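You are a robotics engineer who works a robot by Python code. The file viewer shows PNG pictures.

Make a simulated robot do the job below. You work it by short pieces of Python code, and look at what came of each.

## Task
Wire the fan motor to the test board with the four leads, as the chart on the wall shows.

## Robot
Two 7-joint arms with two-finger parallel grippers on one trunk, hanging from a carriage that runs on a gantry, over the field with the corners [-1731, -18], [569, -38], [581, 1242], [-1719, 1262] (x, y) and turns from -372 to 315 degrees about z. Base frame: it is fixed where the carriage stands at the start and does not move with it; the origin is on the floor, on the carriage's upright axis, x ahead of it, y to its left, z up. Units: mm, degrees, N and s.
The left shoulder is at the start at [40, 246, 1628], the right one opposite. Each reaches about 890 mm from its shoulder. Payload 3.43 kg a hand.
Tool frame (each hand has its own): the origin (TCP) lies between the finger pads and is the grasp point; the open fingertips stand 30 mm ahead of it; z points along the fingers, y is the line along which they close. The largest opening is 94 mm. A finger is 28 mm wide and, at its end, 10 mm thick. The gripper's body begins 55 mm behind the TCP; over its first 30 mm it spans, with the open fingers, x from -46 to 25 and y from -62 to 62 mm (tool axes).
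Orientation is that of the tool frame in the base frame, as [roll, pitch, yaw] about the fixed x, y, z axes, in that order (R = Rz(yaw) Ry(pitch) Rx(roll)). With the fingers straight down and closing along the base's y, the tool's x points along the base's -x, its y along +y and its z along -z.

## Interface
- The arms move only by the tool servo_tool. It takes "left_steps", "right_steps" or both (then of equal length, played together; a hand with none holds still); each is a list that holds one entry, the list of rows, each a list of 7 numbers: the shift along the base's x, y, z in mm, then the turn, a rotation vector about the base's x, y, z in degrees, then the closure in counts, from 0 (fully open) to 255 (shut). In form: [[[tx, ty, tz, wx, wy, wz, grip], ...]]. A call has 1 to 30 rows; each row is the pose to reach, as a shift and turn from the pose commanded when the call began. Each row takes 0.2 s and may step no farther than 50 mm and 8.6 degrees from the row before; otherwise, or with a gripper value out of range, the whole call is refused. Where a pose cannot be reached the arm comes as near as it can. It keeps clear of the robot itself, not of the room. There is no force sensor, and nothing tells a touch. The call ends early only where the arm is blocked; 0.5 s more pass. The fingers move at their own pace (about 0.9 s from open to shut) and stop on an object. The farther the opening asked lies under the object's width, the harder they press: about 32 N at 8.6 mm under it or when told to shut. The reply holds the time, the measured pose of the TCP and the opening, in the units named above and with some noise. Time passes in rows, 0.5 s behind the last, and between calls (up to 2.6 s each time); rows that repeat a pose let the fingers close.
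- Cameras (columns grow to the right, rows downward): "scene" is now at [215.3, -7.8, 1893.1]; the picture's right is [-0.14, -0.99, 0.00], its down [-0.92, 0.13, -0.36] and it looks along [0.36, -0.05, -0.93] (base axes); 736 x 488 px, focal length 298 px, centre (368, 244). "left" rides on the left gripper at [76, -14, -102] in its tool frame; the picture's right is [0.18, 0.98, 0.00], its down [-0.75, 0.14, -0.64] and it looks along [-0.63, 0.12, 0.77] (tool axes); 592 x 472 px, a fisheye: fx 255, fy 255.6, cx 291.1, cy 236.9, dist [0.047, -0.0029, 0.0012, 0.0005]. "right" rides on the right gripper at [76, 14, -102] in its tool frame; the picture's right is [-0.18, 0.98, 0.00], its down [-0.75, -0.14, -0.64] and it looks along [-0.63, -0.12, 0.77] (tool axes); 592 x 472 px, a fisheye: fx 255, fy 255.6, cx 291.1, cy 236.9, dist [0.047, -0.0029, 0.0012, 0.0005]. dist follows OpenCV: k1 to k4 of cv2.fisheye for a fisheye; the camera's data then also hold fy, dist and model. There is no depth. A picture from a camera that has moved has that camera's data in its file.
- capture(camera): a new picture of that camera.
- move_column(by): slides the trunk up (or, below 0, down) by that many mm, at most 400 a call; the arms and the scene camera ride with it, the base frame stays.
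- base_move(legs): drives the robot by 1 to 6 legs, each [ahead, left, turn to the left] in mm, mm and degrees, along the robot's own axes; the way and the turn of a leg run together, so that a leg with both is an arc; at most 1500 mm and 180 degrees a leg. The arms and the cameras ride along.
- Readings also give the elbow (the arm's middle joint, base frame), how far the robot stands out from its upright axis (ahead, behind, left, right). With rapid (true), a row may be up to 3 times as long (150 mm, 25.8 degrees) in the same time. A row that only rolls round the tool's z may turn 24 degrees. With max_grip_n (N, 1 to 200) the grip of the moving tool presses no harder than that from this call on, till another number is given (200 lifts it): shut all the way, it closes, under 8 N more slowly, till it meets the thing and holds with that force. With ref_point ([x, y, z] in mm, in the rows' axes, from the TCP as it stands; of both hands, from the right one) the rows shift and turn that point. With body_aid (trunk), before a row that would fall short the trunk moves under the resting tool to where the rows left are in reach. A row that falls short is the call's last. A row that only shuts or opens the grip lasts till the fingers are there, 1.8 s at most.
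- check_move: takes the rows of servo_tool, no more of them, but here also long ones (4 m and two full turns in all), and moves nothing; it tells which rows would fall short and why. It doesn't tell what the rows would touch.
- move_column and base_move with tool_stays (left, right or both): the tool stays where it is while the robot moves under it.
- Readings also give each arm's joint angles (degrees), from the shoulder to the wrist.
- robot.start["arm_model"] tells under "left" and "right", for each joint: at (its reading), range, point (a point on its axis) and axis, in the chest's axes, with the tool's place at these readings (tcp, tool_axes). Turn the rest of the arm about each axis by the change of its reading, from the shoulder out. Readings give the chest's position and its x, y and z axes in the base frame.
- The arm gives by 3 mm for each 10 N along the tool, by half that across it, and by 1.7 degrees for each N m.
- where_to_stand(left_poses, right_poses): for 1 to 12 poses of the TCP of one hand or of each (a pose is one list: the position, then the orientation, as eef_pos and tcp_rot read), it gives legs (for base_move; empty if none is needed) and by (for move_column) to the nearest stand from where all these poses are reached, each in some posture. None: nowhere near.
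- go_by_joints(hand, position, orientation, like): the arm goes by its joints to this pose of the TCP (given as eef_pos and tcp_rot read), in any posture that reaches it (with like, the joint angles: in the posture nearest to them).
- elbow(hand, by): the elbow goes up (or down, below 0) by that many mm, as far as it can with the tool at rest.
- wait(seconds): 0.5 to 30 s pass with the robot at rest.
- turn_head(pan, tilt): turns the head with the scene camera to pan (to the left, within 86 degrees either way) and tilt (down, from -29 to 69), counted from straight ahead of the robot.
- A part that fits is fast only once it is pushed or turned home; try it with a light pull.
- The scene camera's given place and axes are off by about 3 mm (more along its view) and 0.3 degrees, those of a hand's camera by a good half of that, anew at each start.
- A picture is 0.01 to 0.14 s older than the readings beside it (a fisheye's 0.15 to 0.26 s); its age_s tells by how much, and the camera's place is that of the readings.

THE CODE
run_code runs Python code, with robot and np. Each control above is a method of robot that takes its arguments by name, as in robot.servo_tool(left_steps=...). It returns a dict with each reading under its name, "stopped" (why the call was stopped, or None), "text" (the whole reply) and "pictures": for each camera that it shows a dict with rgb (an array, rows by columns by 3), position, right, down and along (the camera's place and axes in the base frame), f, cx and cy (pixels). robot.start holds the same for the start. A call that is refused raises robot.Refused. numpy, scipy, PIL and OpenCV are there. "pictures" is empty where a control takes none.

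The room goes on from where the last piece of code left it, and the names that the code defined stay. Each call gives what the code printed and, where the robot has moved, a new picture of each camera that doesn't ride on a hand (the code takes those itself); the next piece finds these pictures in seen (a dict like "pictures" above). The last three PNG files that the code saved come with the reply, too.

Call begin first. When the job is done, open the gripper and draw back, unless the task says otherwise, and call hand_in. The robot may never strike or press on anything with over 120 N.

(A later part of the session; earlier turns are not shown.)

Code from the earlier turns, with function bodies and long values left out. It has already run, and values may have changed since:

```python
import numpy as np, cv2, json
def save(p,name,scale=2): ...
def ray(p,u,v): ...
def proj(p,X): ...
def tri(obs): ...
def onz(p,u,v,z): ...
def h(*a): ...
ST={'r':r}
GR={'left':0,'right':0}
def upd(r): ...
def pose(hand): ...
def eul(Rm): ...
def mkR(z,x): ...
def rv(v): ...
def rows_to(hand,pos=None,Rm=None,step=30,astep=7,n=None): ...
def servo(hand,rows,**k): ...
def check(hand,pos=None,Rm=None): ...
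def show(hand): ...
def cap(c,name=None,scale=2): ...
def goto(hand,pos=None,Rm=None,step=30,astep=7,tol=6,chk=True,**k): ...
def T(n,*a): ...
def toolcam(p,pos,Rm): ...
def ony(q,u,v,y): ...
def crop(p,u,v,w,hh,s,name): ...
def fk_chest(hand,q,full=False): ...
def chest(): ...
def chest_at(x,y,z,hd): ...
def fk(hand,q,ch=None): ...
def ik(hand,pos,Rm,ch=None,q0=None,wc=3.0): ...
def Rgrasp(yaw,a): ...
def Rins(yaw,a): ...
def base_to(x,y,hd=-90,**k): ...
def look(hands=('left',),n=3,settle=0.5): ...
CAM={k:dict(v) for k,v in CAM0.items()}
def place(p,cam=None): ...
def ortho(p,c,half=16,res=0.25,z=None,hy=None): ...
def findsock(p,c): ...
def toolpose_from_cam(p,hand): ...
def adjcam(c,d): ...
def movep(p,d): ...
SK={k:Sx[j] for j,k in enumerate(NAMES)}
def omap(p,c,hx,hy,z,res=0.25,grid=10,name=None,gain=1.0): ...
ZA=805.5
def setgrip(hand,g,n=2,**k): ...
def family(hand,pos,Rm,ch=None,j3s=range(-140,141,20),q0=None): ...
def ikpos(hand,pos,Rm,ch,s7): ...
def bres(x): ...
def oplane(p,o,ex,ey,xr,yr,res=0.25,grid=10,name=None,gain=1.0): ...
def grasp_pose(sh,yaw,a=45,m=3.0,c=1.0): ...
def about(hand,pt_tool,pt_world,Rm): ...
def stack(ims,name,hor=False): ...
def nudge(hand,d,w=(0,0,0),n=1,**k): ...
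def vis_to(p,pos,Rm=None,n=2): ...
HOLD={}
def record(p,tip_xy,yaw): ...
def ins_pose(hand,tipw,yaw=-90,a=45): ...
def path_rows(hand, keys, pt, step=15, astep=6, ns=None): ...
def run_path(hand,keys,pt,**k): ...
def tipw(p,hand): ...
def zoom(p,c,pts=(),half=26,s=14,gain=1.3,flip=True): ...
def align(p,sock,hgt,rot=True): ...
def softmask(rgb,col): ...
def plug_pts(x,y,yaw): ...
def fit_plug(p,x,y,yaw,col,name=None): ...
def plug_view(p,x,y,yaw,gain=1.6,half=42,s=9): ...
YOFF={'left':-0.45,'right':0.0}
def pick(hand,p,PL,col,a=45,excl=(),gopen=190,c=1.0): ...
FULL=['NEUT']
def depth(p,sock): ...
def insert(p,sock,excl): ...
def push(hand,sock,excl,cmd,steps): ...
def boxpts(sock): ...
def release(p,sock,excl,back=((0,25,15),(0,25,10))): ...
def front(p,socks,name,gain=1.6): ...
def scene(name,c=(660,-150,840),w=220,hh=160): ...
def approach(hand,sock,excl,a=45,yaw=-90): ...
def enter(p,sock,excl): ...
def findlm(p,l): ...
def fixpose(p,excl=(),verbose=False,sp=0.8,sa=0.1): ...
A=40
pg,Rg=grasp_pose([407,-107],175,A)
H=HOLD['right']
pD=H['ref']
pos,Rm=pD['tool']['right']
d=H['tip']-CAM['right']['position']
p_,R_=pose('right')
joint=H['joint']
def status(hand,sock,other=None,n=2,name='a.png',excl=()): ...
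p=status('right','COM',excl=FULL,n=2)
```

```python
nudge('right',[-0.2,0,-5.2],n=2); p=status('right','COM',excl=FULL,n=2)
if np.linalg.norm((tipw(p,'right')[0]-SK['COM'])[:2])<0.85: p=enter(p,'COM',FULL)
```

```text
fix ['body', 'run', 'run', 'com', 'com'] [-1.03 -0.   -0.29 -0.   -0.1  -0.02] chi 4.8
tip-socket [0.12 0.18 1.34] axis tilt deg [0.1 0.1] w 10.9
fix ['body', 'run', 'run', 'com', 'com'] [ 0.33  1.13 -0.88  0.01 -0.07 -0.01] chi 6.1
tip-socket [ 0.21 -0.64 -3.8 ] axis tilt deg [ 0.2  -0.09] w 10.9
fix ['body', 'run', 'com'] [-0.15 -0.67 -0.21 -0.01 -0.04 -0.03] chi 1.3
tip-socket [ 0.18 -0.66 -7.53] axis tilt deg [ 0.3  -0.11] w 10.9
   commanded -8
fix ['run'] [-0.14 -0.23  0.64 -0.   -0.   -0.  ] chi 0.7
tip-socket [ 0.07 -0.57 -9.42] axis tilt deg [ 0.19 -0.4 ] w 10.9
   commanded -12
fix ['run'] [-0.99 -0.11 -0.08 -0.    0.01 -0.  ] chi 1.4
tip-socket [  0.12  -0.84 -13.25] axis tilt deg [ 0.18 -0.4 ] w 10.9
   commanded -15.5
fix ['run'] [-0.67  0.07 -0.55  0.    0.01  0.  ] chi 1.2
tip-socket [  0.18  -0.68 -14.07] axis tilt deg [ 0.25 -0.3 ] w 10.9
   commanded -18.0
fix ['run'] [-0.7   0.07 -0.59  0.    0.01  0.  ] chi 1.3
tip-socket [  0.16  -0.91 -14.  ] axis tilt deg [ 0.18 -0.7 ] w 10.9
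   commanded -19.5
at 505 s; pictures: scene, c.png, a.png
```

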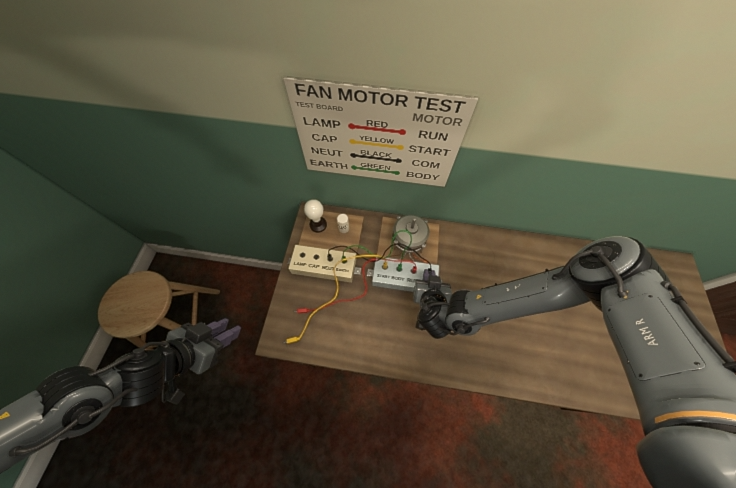

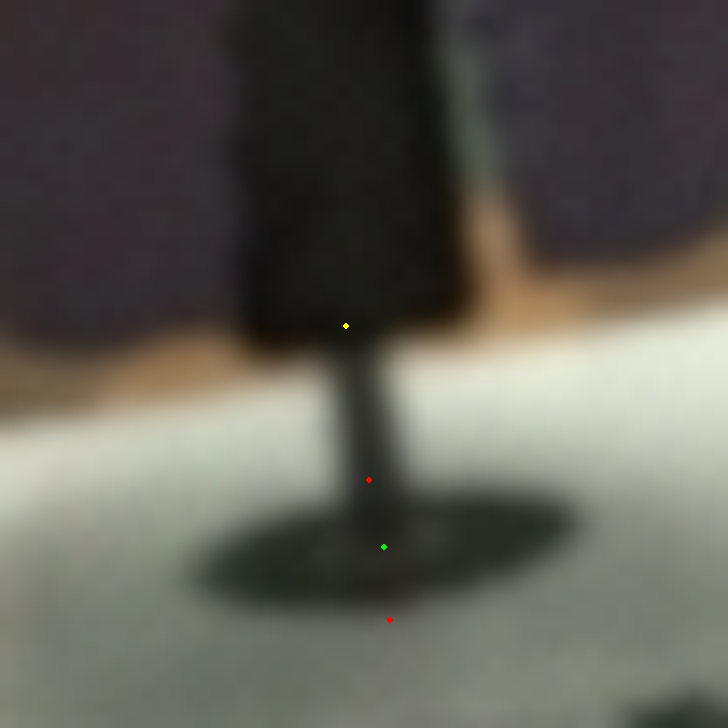

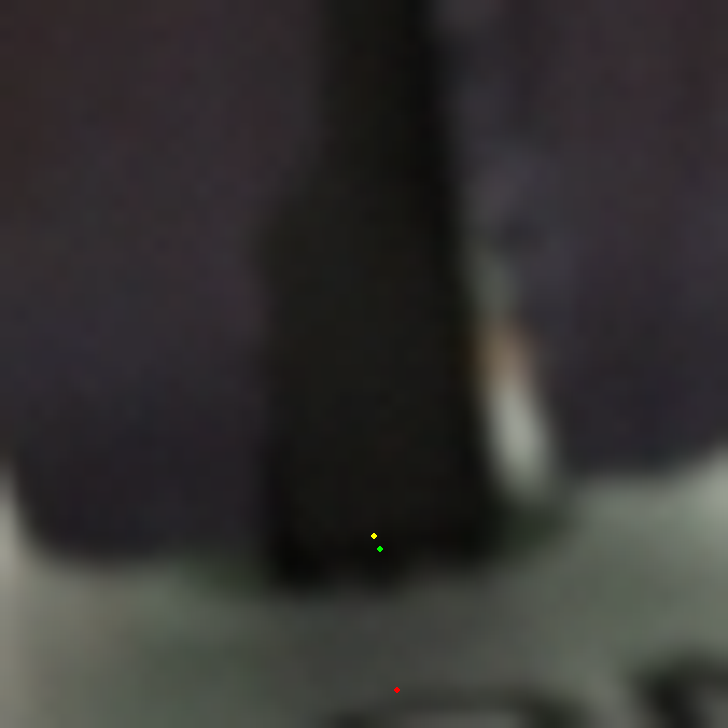

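```python
p=release(p,'COM',FULL,back=((0,25,12),(0,35,22))); FULL.append('COM')
front(p,['START','BODY','RUN','COM'],'c.png',gain=1.5)
goto('right',[440,-60,980]); goto('right',[380,-90,1020],Rins(-80,50)); show('right')
base_to(559,340,-90); upd(robot.turn_head(pan=12,tilt=62)); show('left'); show('right')
GR['left']=170
pg,Rg=grasp_pose([878,37],15,45); print(pg)
goto('left',[850,0,1000],Rins(-120,75)); show('left')
run_path('left',[(pg+[0,0,110],Rg)],np.zeros(3)); show('left')
p=fixpose(look('left',n=1),FULL,verbose=True); omap(p,[850,-10],80,90,805.5,res=0.2,name='a.png'); save(p,'v0.png')
```

```text
fix ['run'] [-0.64  0.1  -0.63  0.    0.01  0.  ] chi 1.3
tip-socket [  0.07  -0.6  -14.  ] axis tilt deg [0.12 0.  ] w 10.9
   pulled 1 mm: depth -14.0 was -14.0
right [484.4, -189.4, 878.2] [179.8, 50.5, 89.9] w 25.6 j [62.5, 33.2, -133.0, 90.1, 4.8, -68.2, 135.5] el [274.6, -74.4, 1292.6]
fix ['body', 'run', 'run', 'com', 'com'] [ 0.04  1.07  0.01  0.02 -0.02  0.  ] chi 4.4
Traceback (most recent call last):
  File "code75", line 4, in <module>
    goto('right',[440,-60,980]); goto('right',[380,-90,1020],Rins(-80,50)); show('right')
                                 ~~~~^^^^^^^^^^^^^^^^^^^^^^^^^^^^^^^^^^^^^
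  File "code8", line 5, in goto
    if 'every row' not in t: raise RuntimeError(t)
                             ^^^^^^^^^^^^^^^^^^^^^
RuntimeError: right hand would fall short: row 4, 5, 6, 7, 8, 9, 10, 11, 12 (row 4: joint 3, 7 at its end (1 is at the shoulder); short by 6.0 mm and 1.0 degrees; another posture of the arm reaches the last pose; with body_aid the robot looks for a place from which the rows are in reach)
at 514 s; pictures: scene, a.png, c.png
```

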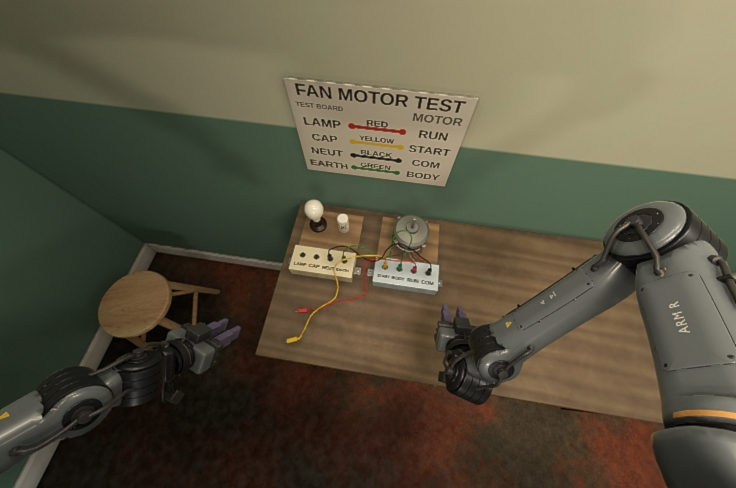

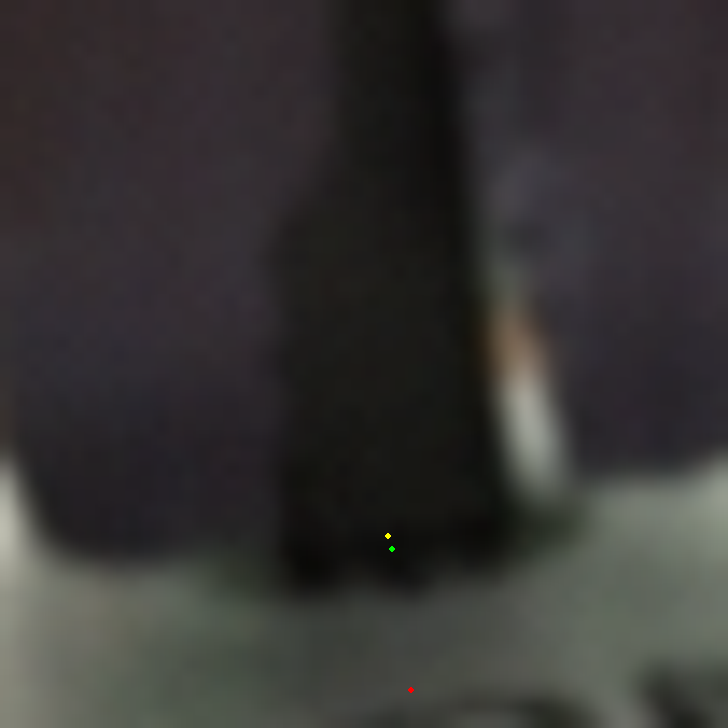

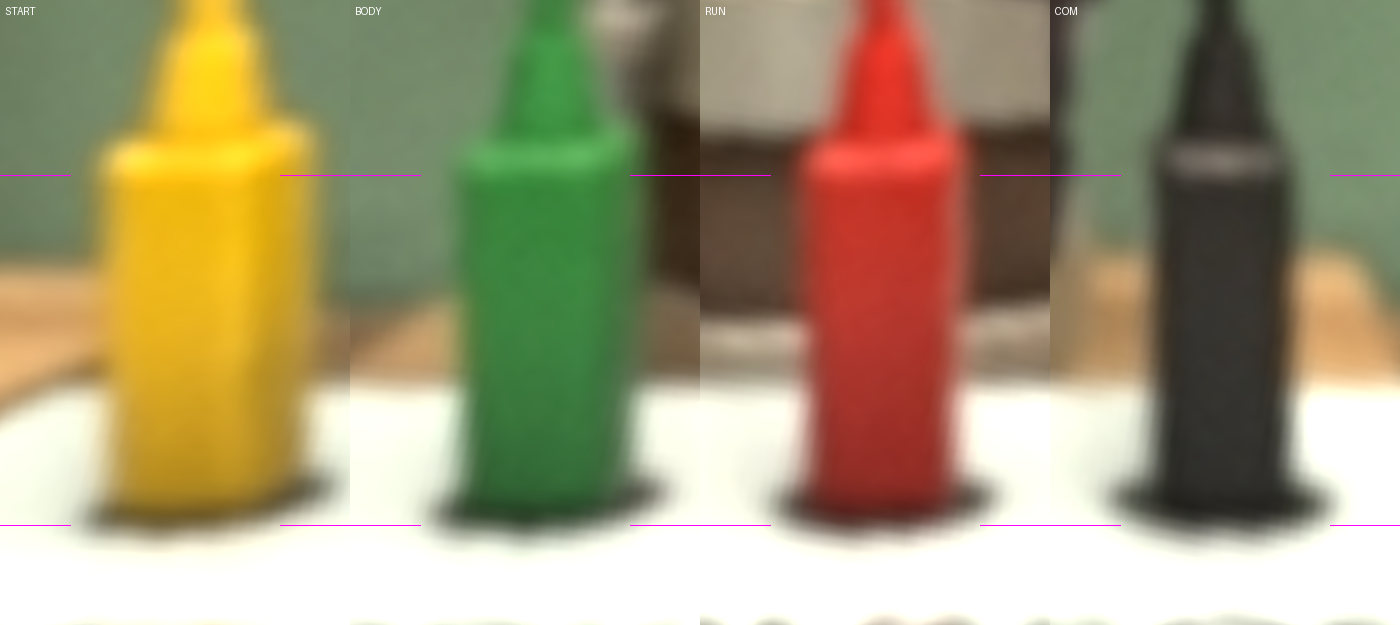

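```python
base_to(559,340,-90); upd(robot.turn_head(pan=12,tilt=62)); show('left'); show('right')
GR['left']=170
pg,Rg=grasp_pose([878,37],15,45); print(pg)
goto('left',[850,0,1000],Rins(-120,75)); show('left')
run_path('left',[(pg+[0,0,110],Rg)],np.zeros(3)); show('left')
p=fixpose(look('left',n=1),FULL,verbose=True); omap(p,[850,-10],80,90,805.5,res=0.2,name='a.png'); save(p,'v0.png')
```

```text
[559.8, 338.2, -89.7]
left [845.4, -60.9, 1020.1] [179.6, 35.3, 50.4] w 26.0 j [78.5, 75.9, -123.6, 120.5, -13.3, -17.7, 73.8] el [1126.9, 197.7, 1409.7]
right [308.0, 3.9, 980.3] [179.8, 50.3, 69.9] w 25.6 j [76.5, 36.2, -147.7, 124.2, -10.4, -91.7, 158.7] el [127.9, 28.1, 1357.0]
[845.05  28.17 832.11]
left [848.7, -0.5, 1000.8] [-179.7, 14.9, 60.0] w 30.9 j [80.0, 69.2, -121.8, 124.6, -39.9, -28.7, 101.3] el [1116.5, 157.9, 1407.3]
left [846.0, 28.6, 941.5] [179.9, -45.1, 15.0] w 30.9 j [78.8, 7.6, -142.2, 92.8, -81.1, -3.3, 105.7] el [833.2, -28.3, 1357.8]
fix ['LAMP', 'CAP', 'lamp'] [-0.28 -1.17 -0.19 -0.03  0.04  0.02] chi 3.9
at 522 s; pictures: scene, a.png, v0.png
```

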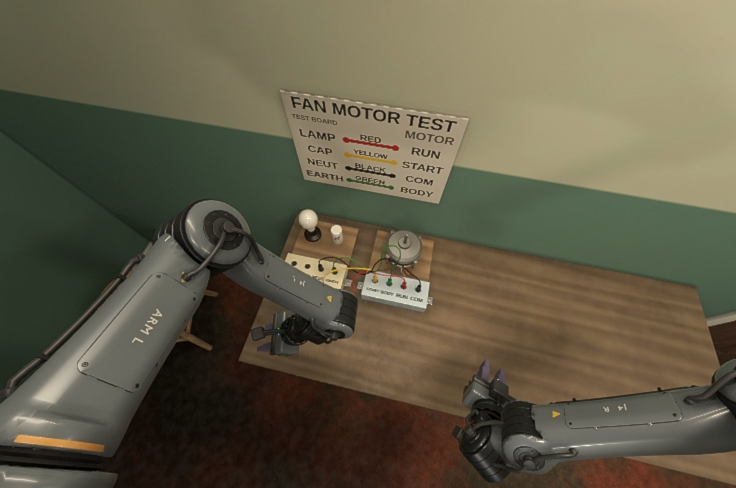

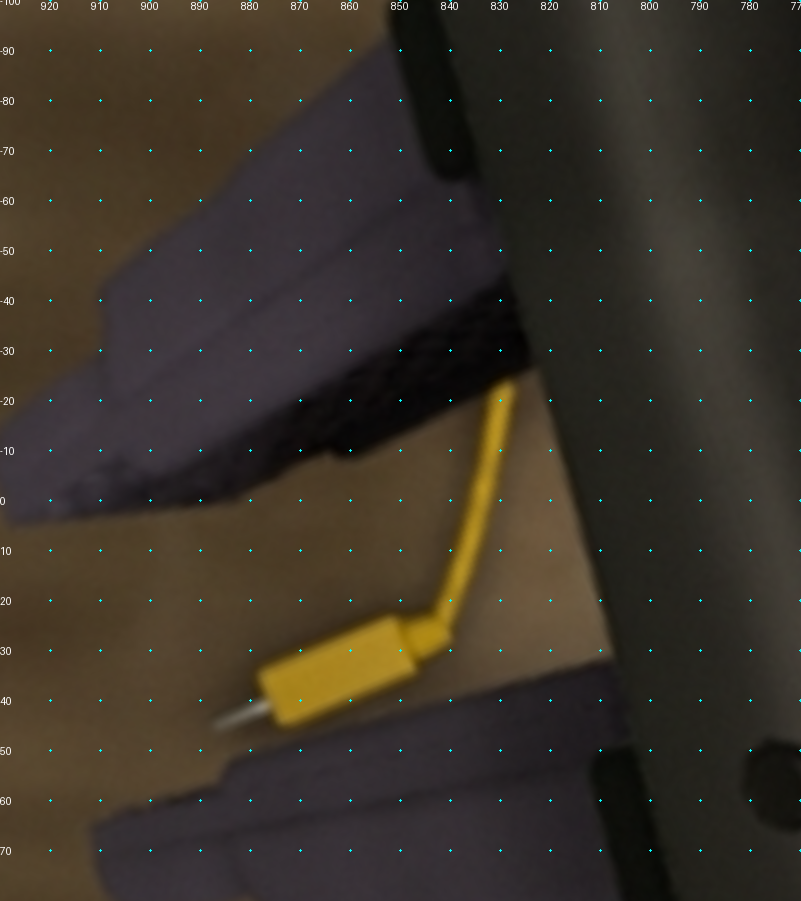

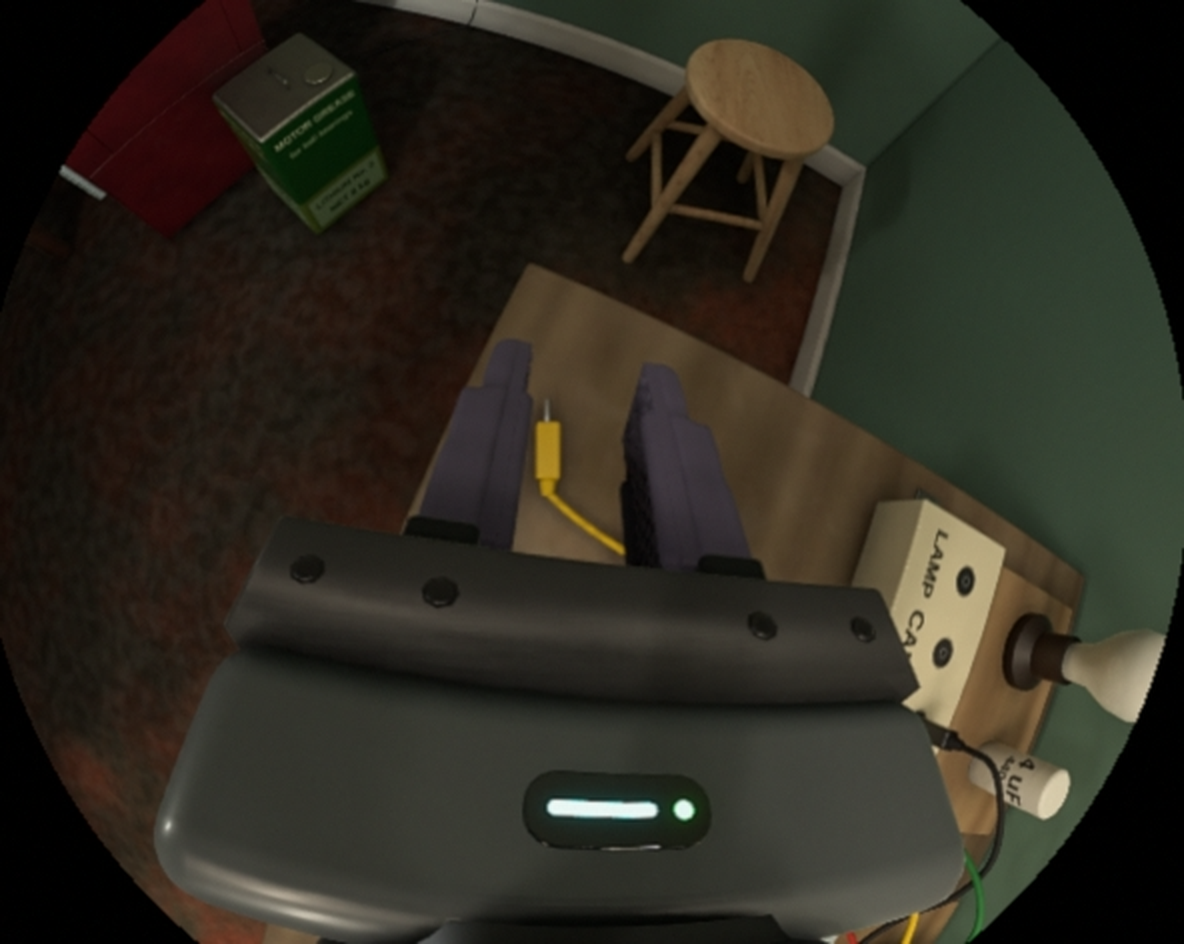

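```python
pg,Rg=grasp_pose([875,40],23,45)
goto('left',pg+[0,0,18],Rg,step=15); show('left')
p=fixpose(look('left',n=2),FULL,verbose=True); PL=fit_plug(p,875,40,23,'yellow','a.png'); save(p,'v0.png')
pg,Rg=grasp_pose(PL[:2],PL[2],45); print(check('left',pg,Rg))
```

```text
left [842.9, 26.4, 850.4] [-179.5, -44.7, 22.4] w 30.9 j [66.1, 3.1, -144.8, 68.8, -74.9, 1.4, 99.3] el [810.2, -1.7, 1286.4]
fix ['LAMP', 'CAP', 'lamp', 'cap', 'neut'] [ 0.67 -0.37 -0.61 -0.   -0.04  0.06] chi 4.6
plug [875.27  39.26  23.18   0.99   0.18]
every row is in reach
at 526 s; pictures: scene, a.png, v0.png
```

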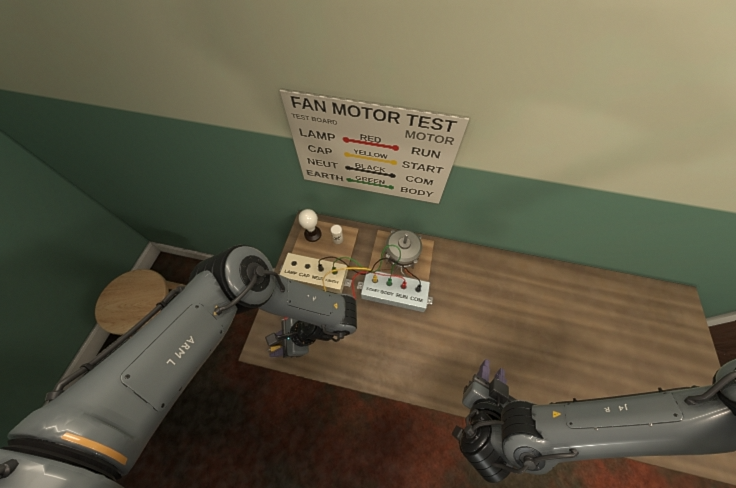

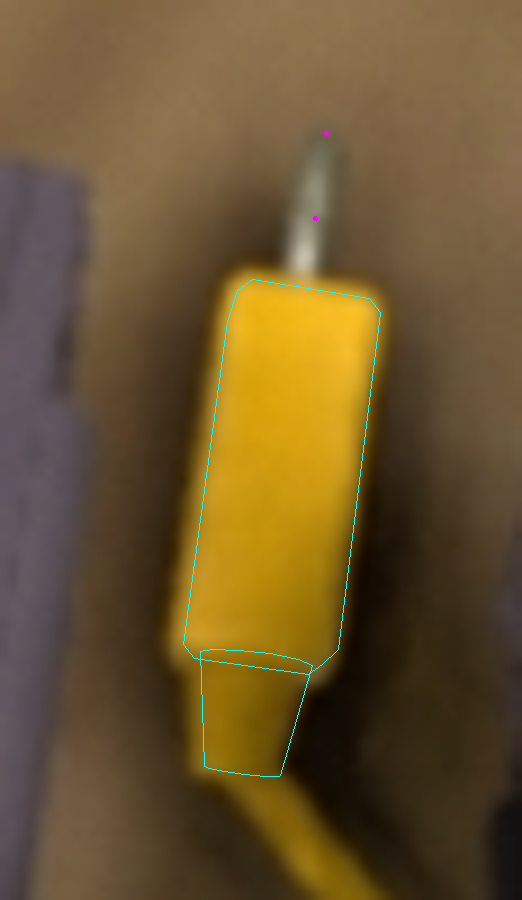

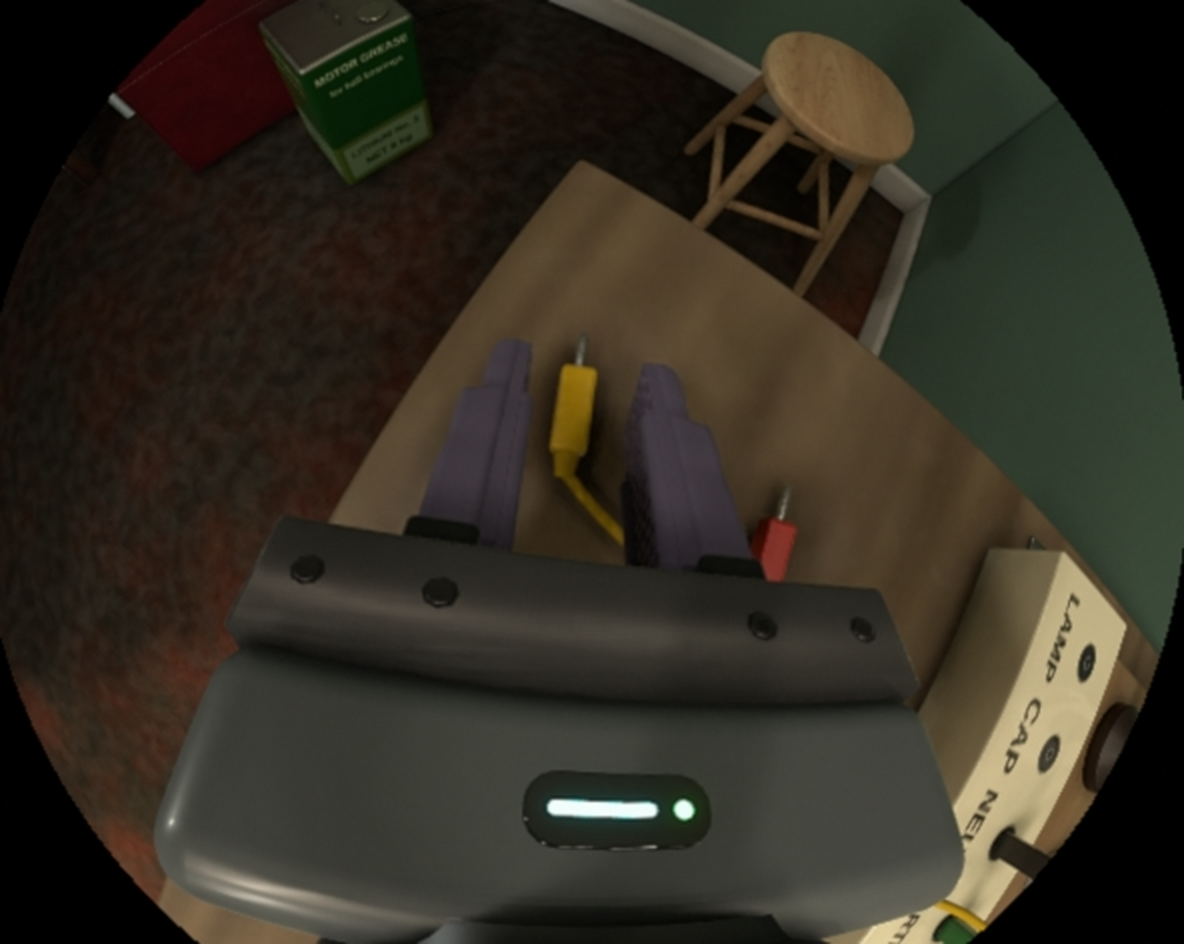

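```python
YOFF['left']=-0.7
pick('left',p,PL,'yellow',excl=FULL,c=1.4)
p_,R_=pose('left'); joint=HOLD['left']['joint']
run_path('left',[(p_+[0,-3,30],R_),(p_+[5,-30,90],R_)],joint,step=10); show('left')
run_path('left',[ins_pose('left',[845,-70,880])],joint); show('left')
p=look('left',n=1); save(p,'v0.png'); scene('b.png',(720,-150,840))
```

```text
err [0.37 0.38 3.38]
plug [875.61  40.48  33.75   0.61  -0.01]
fix ['LAMP', 'lamp'] [ 0.18 -0.07 -0.22  0.    0.01  0.04] chi 1.0
err [0.04 0.4  0.37]
plug [875.92  40.05  28.49   0.71  -0.06]
left [847.1, 22.0, 833.2] [179.6, -45.0, 34.0] w 10.9 j [62.1, 3.2, -142.9, 57.1, -75.2, 8.0, 98.6] el [808.3, 10.0, 1269.9]
moved by [ 0.3  -0.7  -0.22]
[14.66  2.03 53.39] [0.7  0.09 0.7 ]
left [852.0, -8.2, 922.1] [179.6, -45.0, 34.0] w 10.9 j [75.3, 9.6, -139.0, 74.1, -81.1, 8.3, 101.6] el [840.2, -21.1, 1338.4]
left [847.1, -42.7, 929.6] [-179.8, 45.3, 90.0] w 10.9 j [48.5, 59.7, -122.2, 111.5, 38.1, -48.1, 76.7] el [1087.3, 163.2, 1306.8]
at 541 s; pictures: scene, a.png, v0.png, b.png
```

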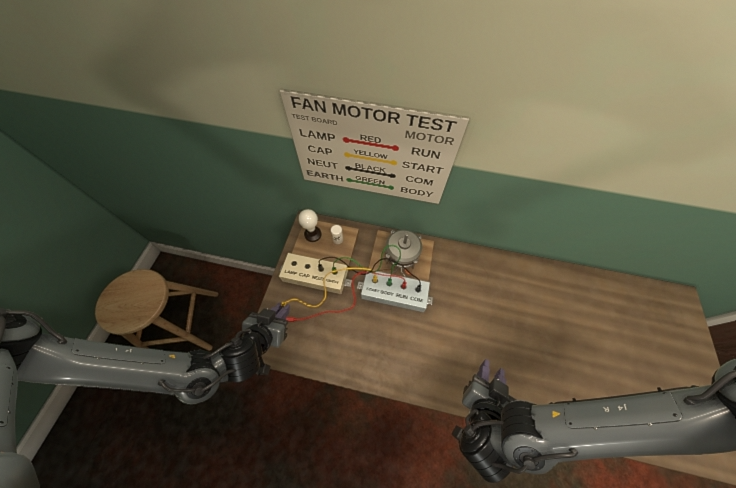

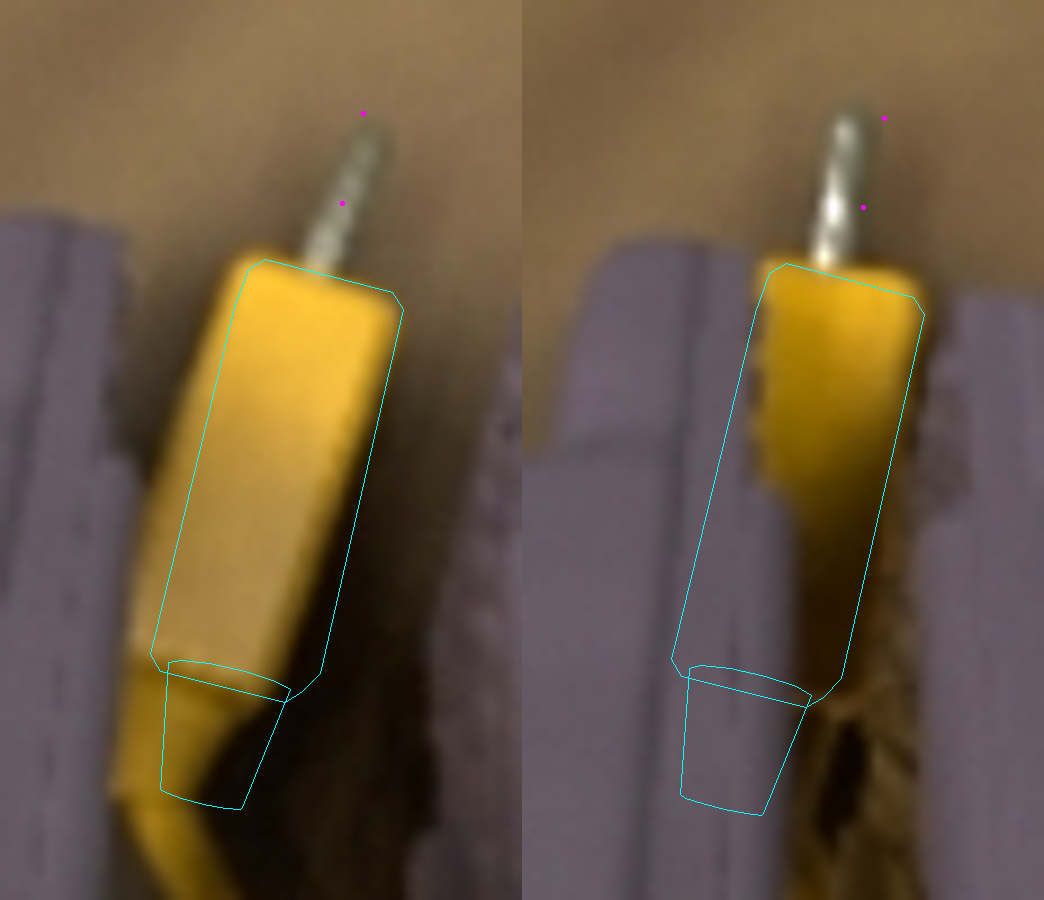

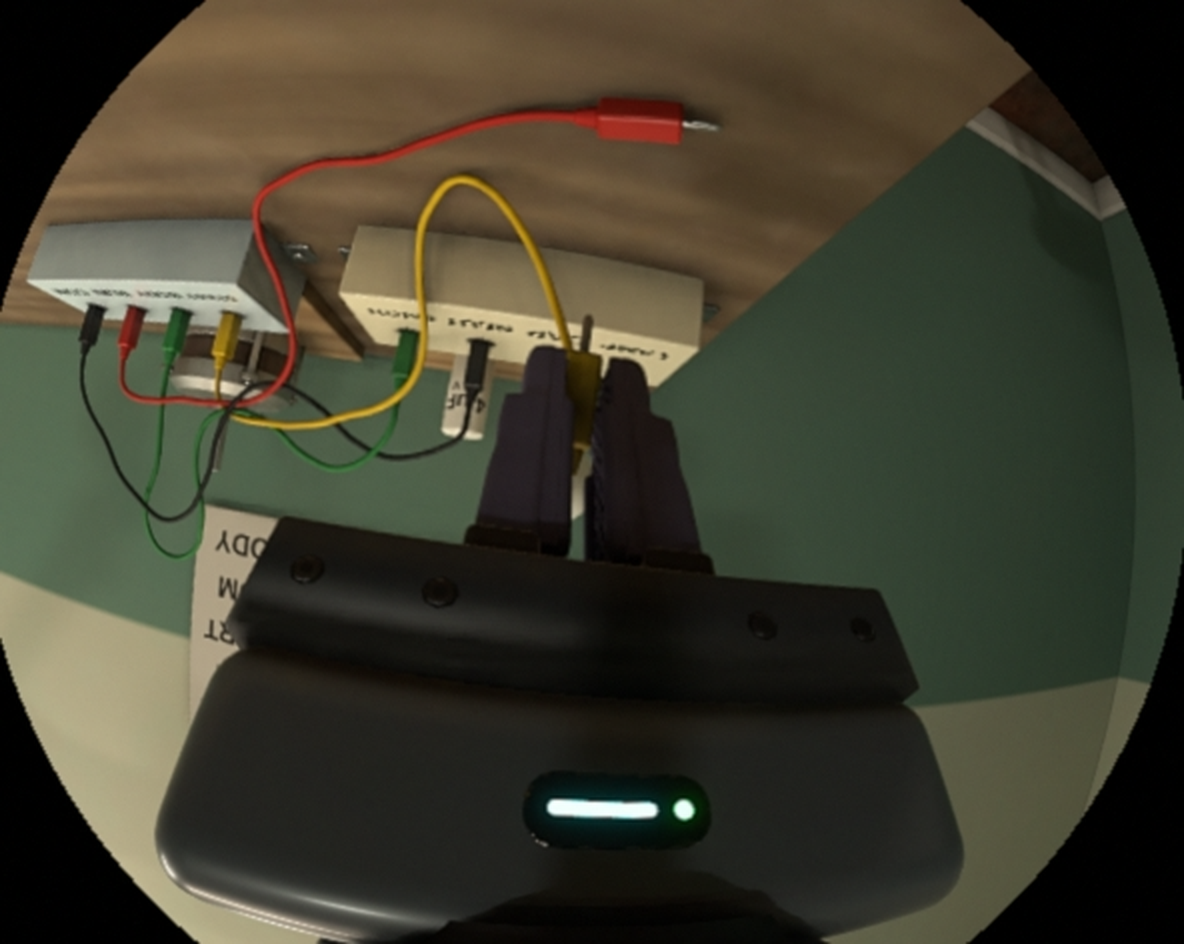

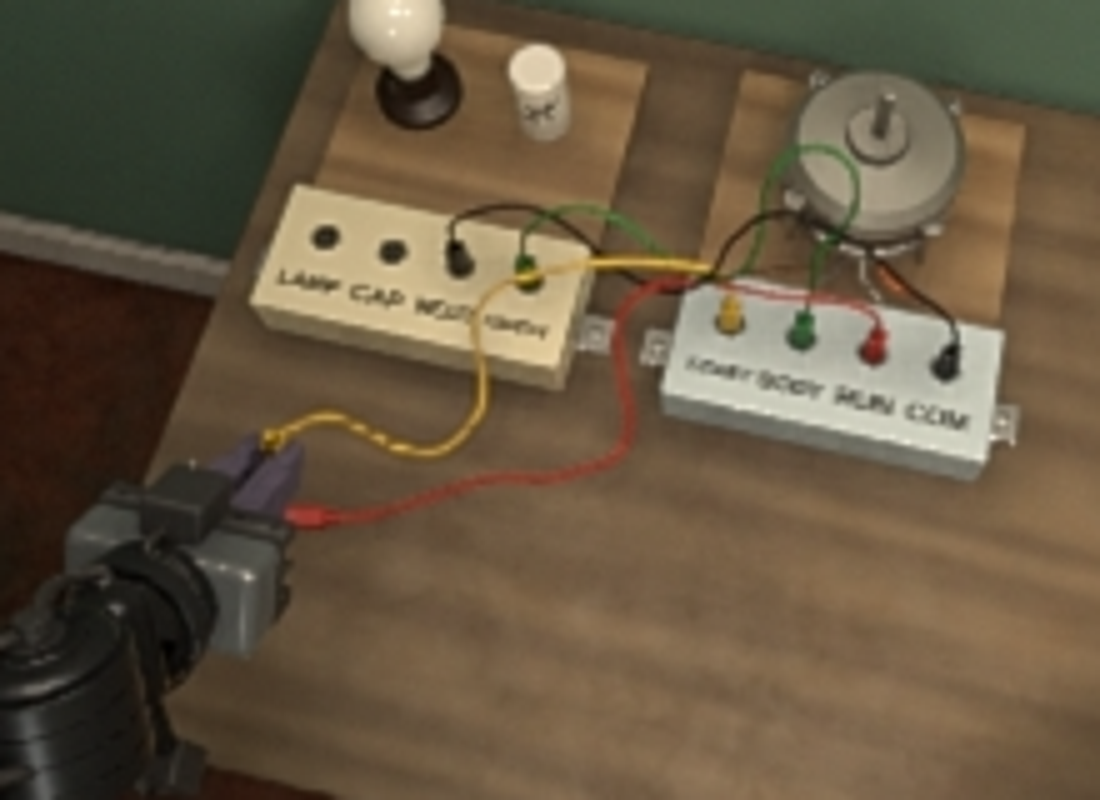

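```python
H=HOLD['left']; pD=H['ref']; pos,Rm=pD['tool']['left']
tip0=plug_pts(875.92,40.05,28.49)[2]; uv=proj(pD,tip0)+np.array([850-884,104-118])/9
t=onz(pD,uv[0],uv[1],ZA); print(t,Rm.T@(t-pos),H['tip']); H['tip']=Rm.T@(t-pos); H['joint']=H['tip']-51*H['ax']; joint=H['joint']
run_path('left',[ins_pose('left',[848,-140,885]),ins_pose('left',[842,-195,872])],joint,step=10); show('left')
p=fixpose(look('left',n=2),FULL,True); save(p,'v0.png'); scene('b.png',(720,-150,840))
t,ax=tipw(p,'left'); zoom(p,t+[0,0,10],[(t,(255,0,0)),(t-7*ax,(255,0,0)),(t-14.5*ax,(0,255,255))]).save('a.png')
```

```text
[887.59  49.34 805.5 ] [15.34 -1.29 53.77] [14.66 -0.7  53.39]
left [842.2, -167.1, 920.3] [-179.7, 44.6, 90.1] w 10.9 j [53.6, 52.5, -109.5, 95.8, 9.0, -42.5, 95.7] el [1058.1, 120.9, 1302.2]
fix ['LAMP', 'lamp', 'neut', 'neut', 'earth'] [-0.14 -0.09 -0.19 -0.12 -0.08  0.04] chi 7.8
at 546 s; pictures: scene, v0.png, b.png, a.png
```

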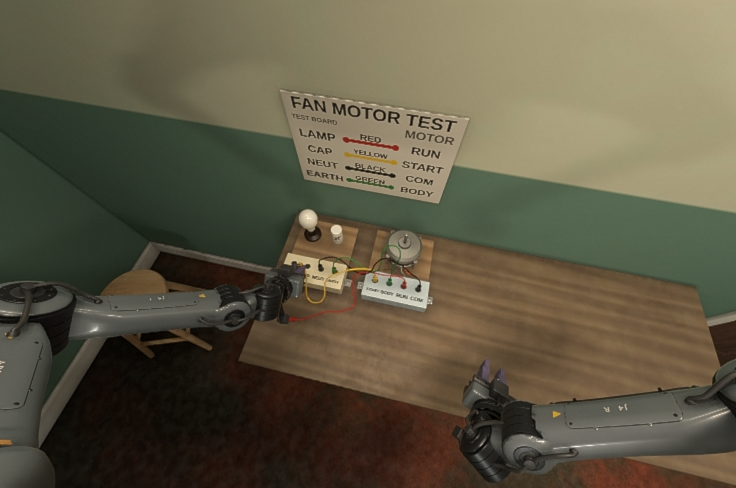

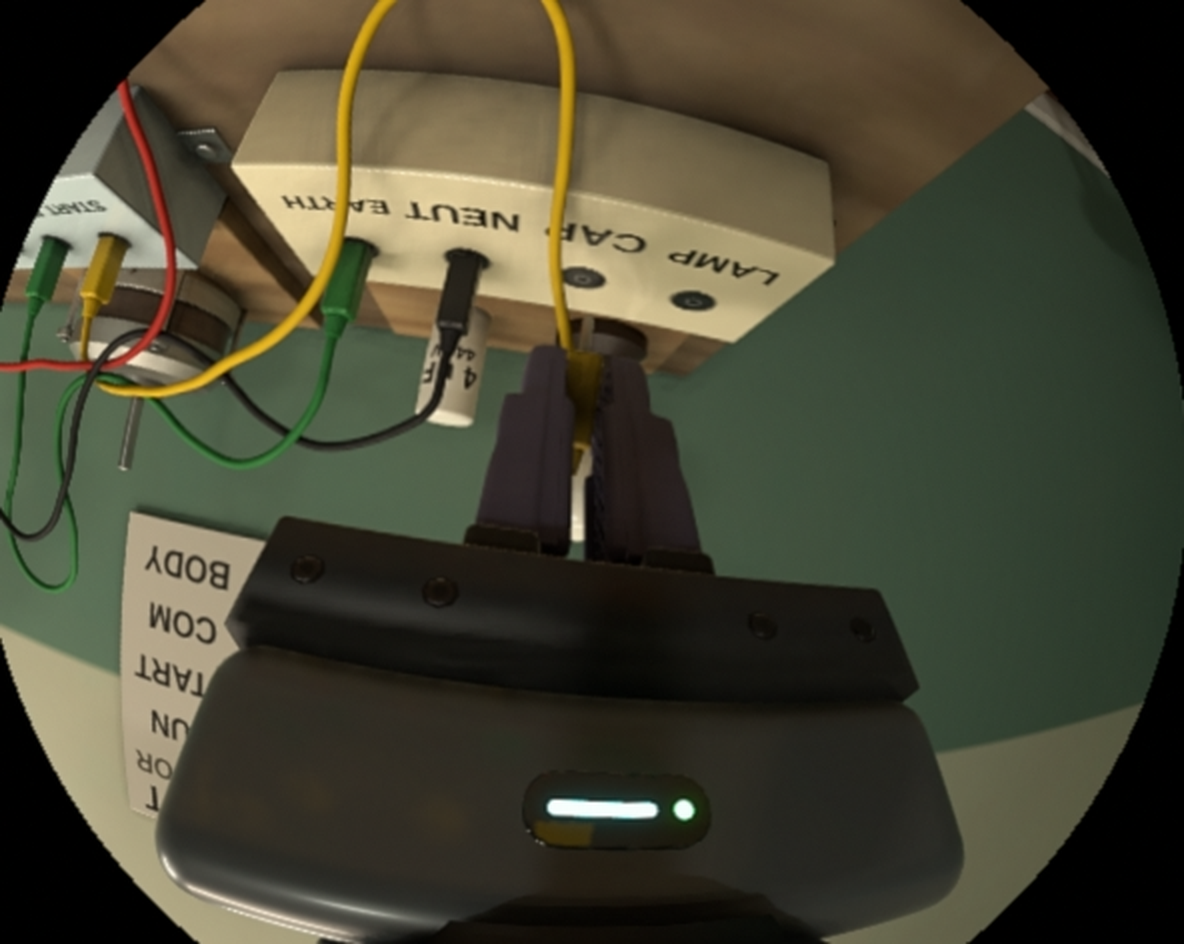

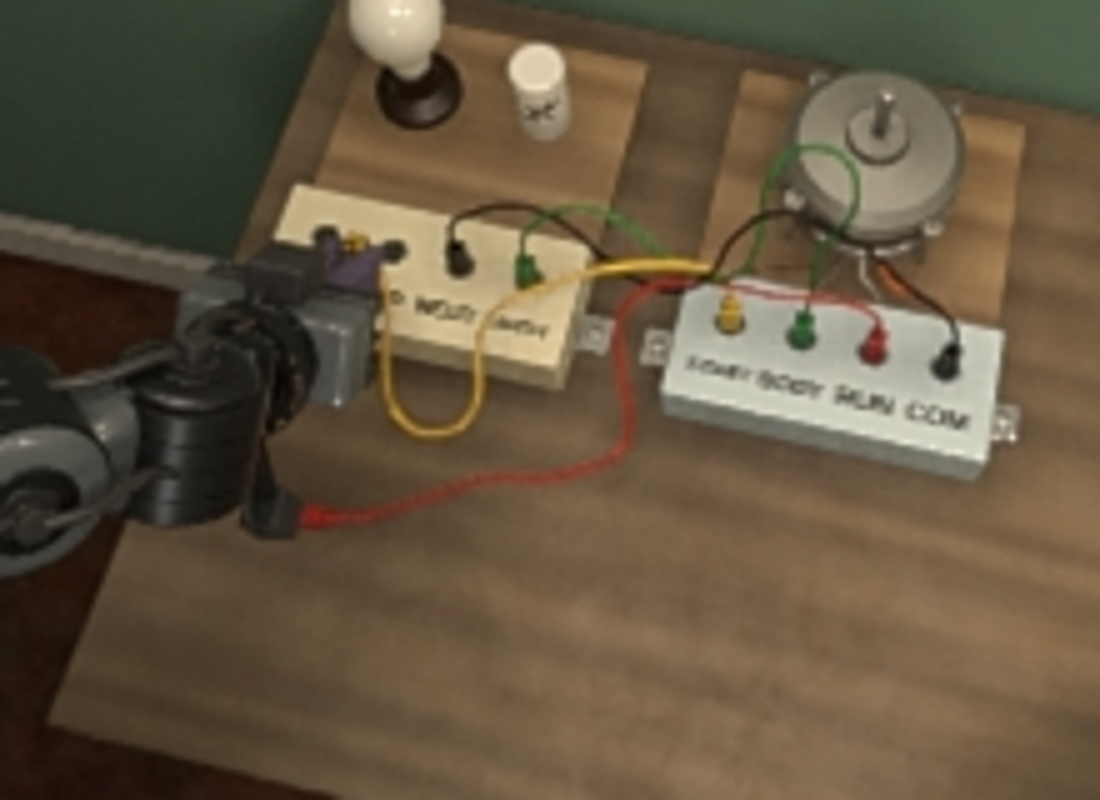

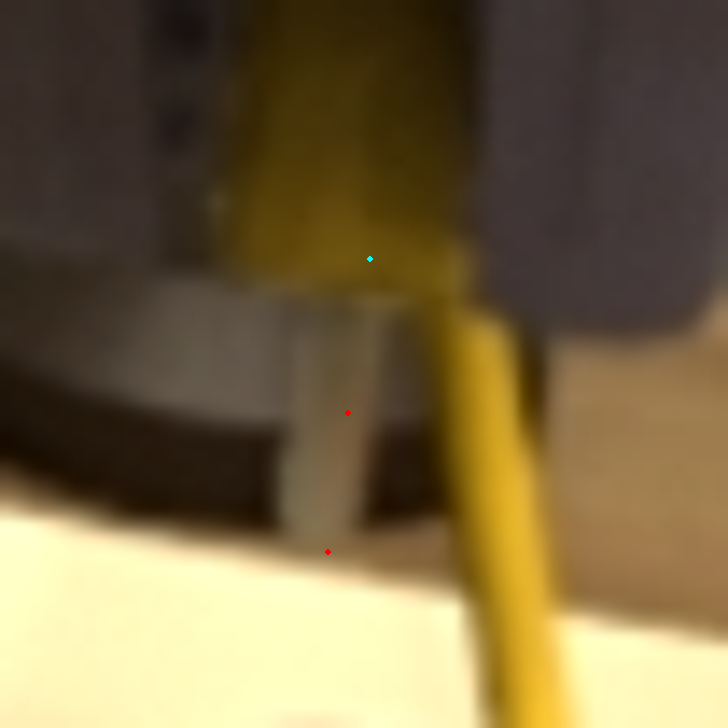

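```python
HOLD['left']['tip'][1]=-0.75
run_path('left',[ins_pose('left',[850,-212,868],yaw=-132)],joint,step=10,astep=5); show('left')
run_path('left',[ins_pose('left',SK['CAP']+[0,0,12],yaw=-132)],joint,step=5,astep=5); show('left')
p=status('left','CAP',excl=FULL); save(p,'v0.png'); scene('b.png',(760,-180,840),160,120)
```

```text
left [866.9, -192.8, 916.9] [179.6, 45.1, 48.1] w 10.9 j [62.3, 53.9, -117.9, 79.7, 5.7, 5.2, 73.3] el [1062.8, 108.8, 1335.5]
left [859.6, -200.3, 904.3] [-179.5, 45.0, 48.0] w 10.9 j [61.0, 51.0, -117.2, 76.0, 5.5, 6.3, 74.1] el [1053.1, 99.1, 1320.1]
fix ['LAMP', 'CAP', 'lamp', 'cap'] [ 0.04 -0.07  0.92 -0.1  -0.02  0.09] chi 5.6
tip-socket [ 0.81  0.83 11.56] axis tilt deg [-0.08  0.1 ] w 10.9
at 551 s; pictures: scene, a.png, v0.png, b.png
```

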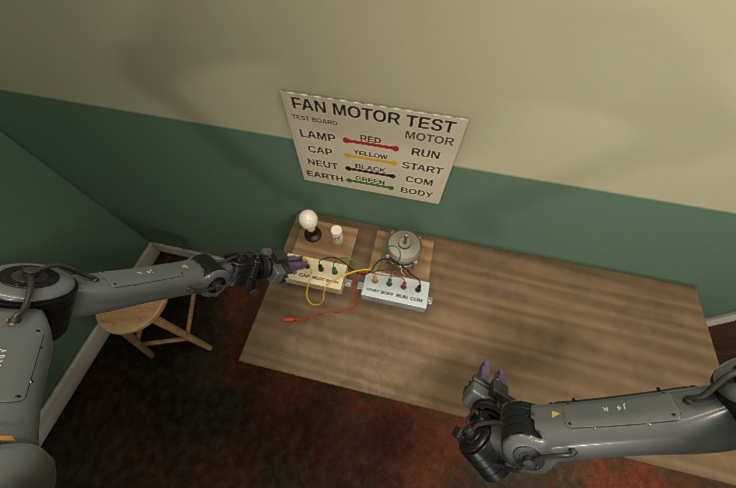

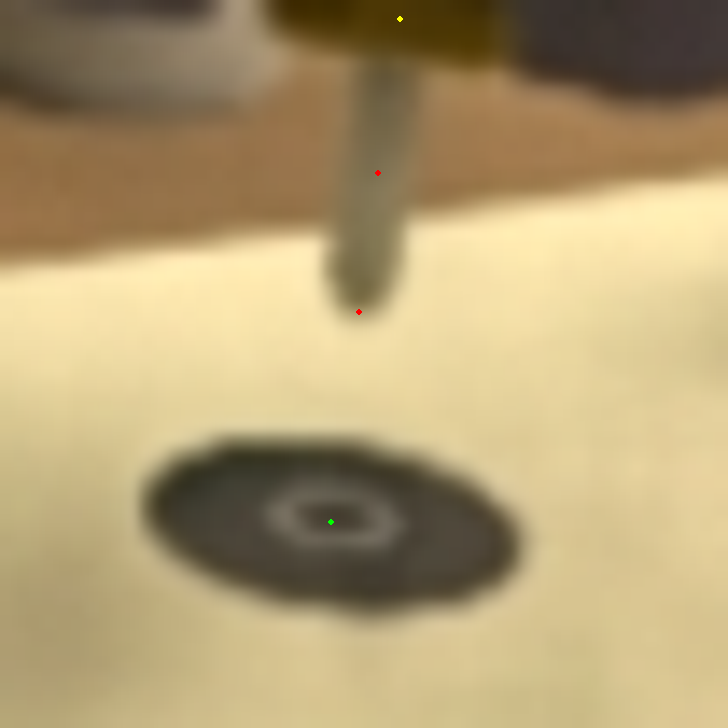

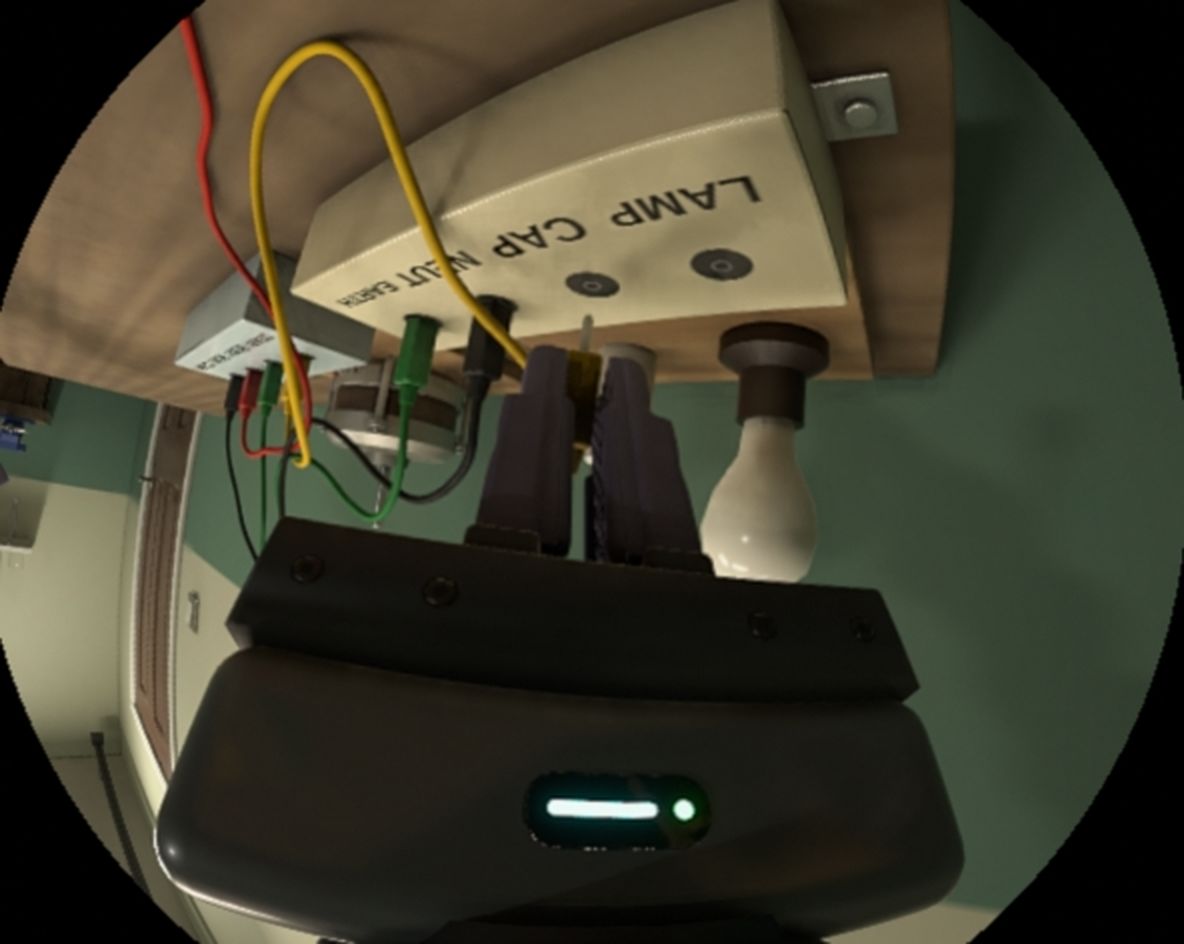

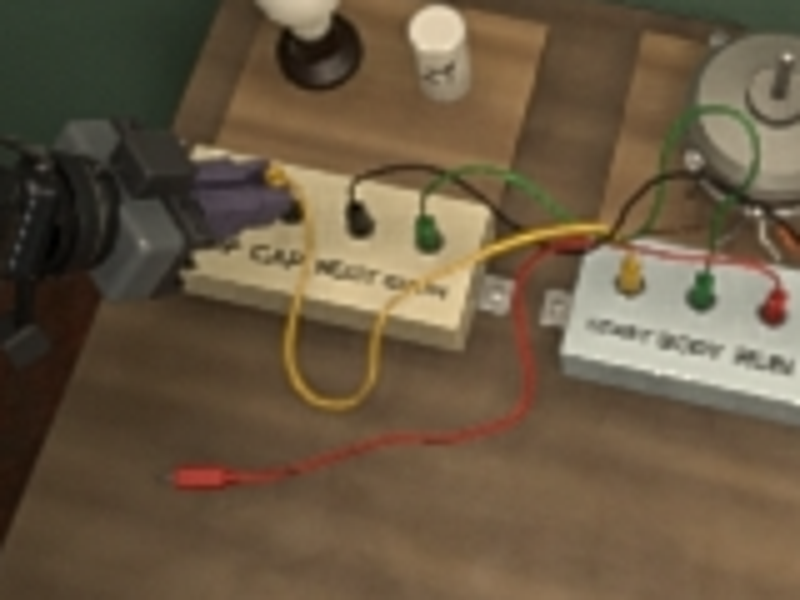

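```python
HOLD['left']['tip'][1]=-0.9
align(p,'CAP',6.5); p=status('left','CAP',excl=FULL,n=2)
e=(tipw(p,'left')[0]-SK['CAP']); nudge('left',[-0.6*e[0],-0.6*e[1],2-e[2]],n=2); p=status('left','CAP',excl=FULL,n=2)
if np.linalg.norm((tipw(p,'left')[0]-SK['CAP'])[:2])<0.8: p=enter(p,'CAP',FULL)
save(p,'v0.png')
```

```text
fix ['LAMP', 'CAP', 'lamp', 'cap'] [ 0.35 -0.74  1.17 -0.09 -0.02  0.15] chi 11.9
tip-socket [ 0.79 -0.92  6.8 ] axis tilt deg [-0.08  0.11] w 10.9
fix ['LAMP', 'lamp', 'cap'] [ 0.55 -0.21  1.63 -0.16 -0.06  0.2 ] chi 20.5
tip-socket [-0.   -0.24  1.53] axis tilt deg [-0.1   0.09] w 10.9
fix ['LAMP', 'lamp', 'cap'] [ 0.7  -0.14 -0.72 -0.11 -0.08  0.13] chi 9.8
tip-socket [-0.44 -0.05 -3.21] axis tilt deg [-0.21 -0.01] w 10.9
fix ['LAMP', 'cap'] [-0.23 -0.61  1.33 -0.03 -0.04 -0.02] chi 3.6
tip-socket [-0.36  0.06 -6.37] axis tilt deg [-0.43 -0.03] w 10.9
   commanded -8
fix ['LAMP', 'cap'] [-0.14 -0.84  0.68 -0.03 -0.04 -0.02] chi 2.1
tip-socket [-0.33  0.06 -8.47] axis tilt deg [-0.51 -0.11] w 10.9
   commanded -12
fix ['LAMP', 'cap'] [ 0.51  0.25 -0.63 -0.02 -0.05 -0.02] chi 1.7
tip-socket [-0.37  0.02 -9.84] axis tilt deg [-0.66 -0.08] w 10.9
   commanded -15.5
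fix ['LAMP'] [ 1.37 -0.01 -1.24  0.01 -0.    0.01] chi 4.7
tip-socket [ -0.23  -0.02 -13.54] axis tilt deg [-0.66 -0.1 ] w 10.9
   commanded -18.0
fix ['LAMP'] [ 1.35 -0.01 -1.25  0.01 -0.    0.01] chi 4.6
tip-socket [ -0.18   0.09 -13.6 ] axis tilt deg [-0.67 -0.22] w 10.9
   commanded -19.5
at 565 s; pictures: scene, c.png, a.png, v0.png
```

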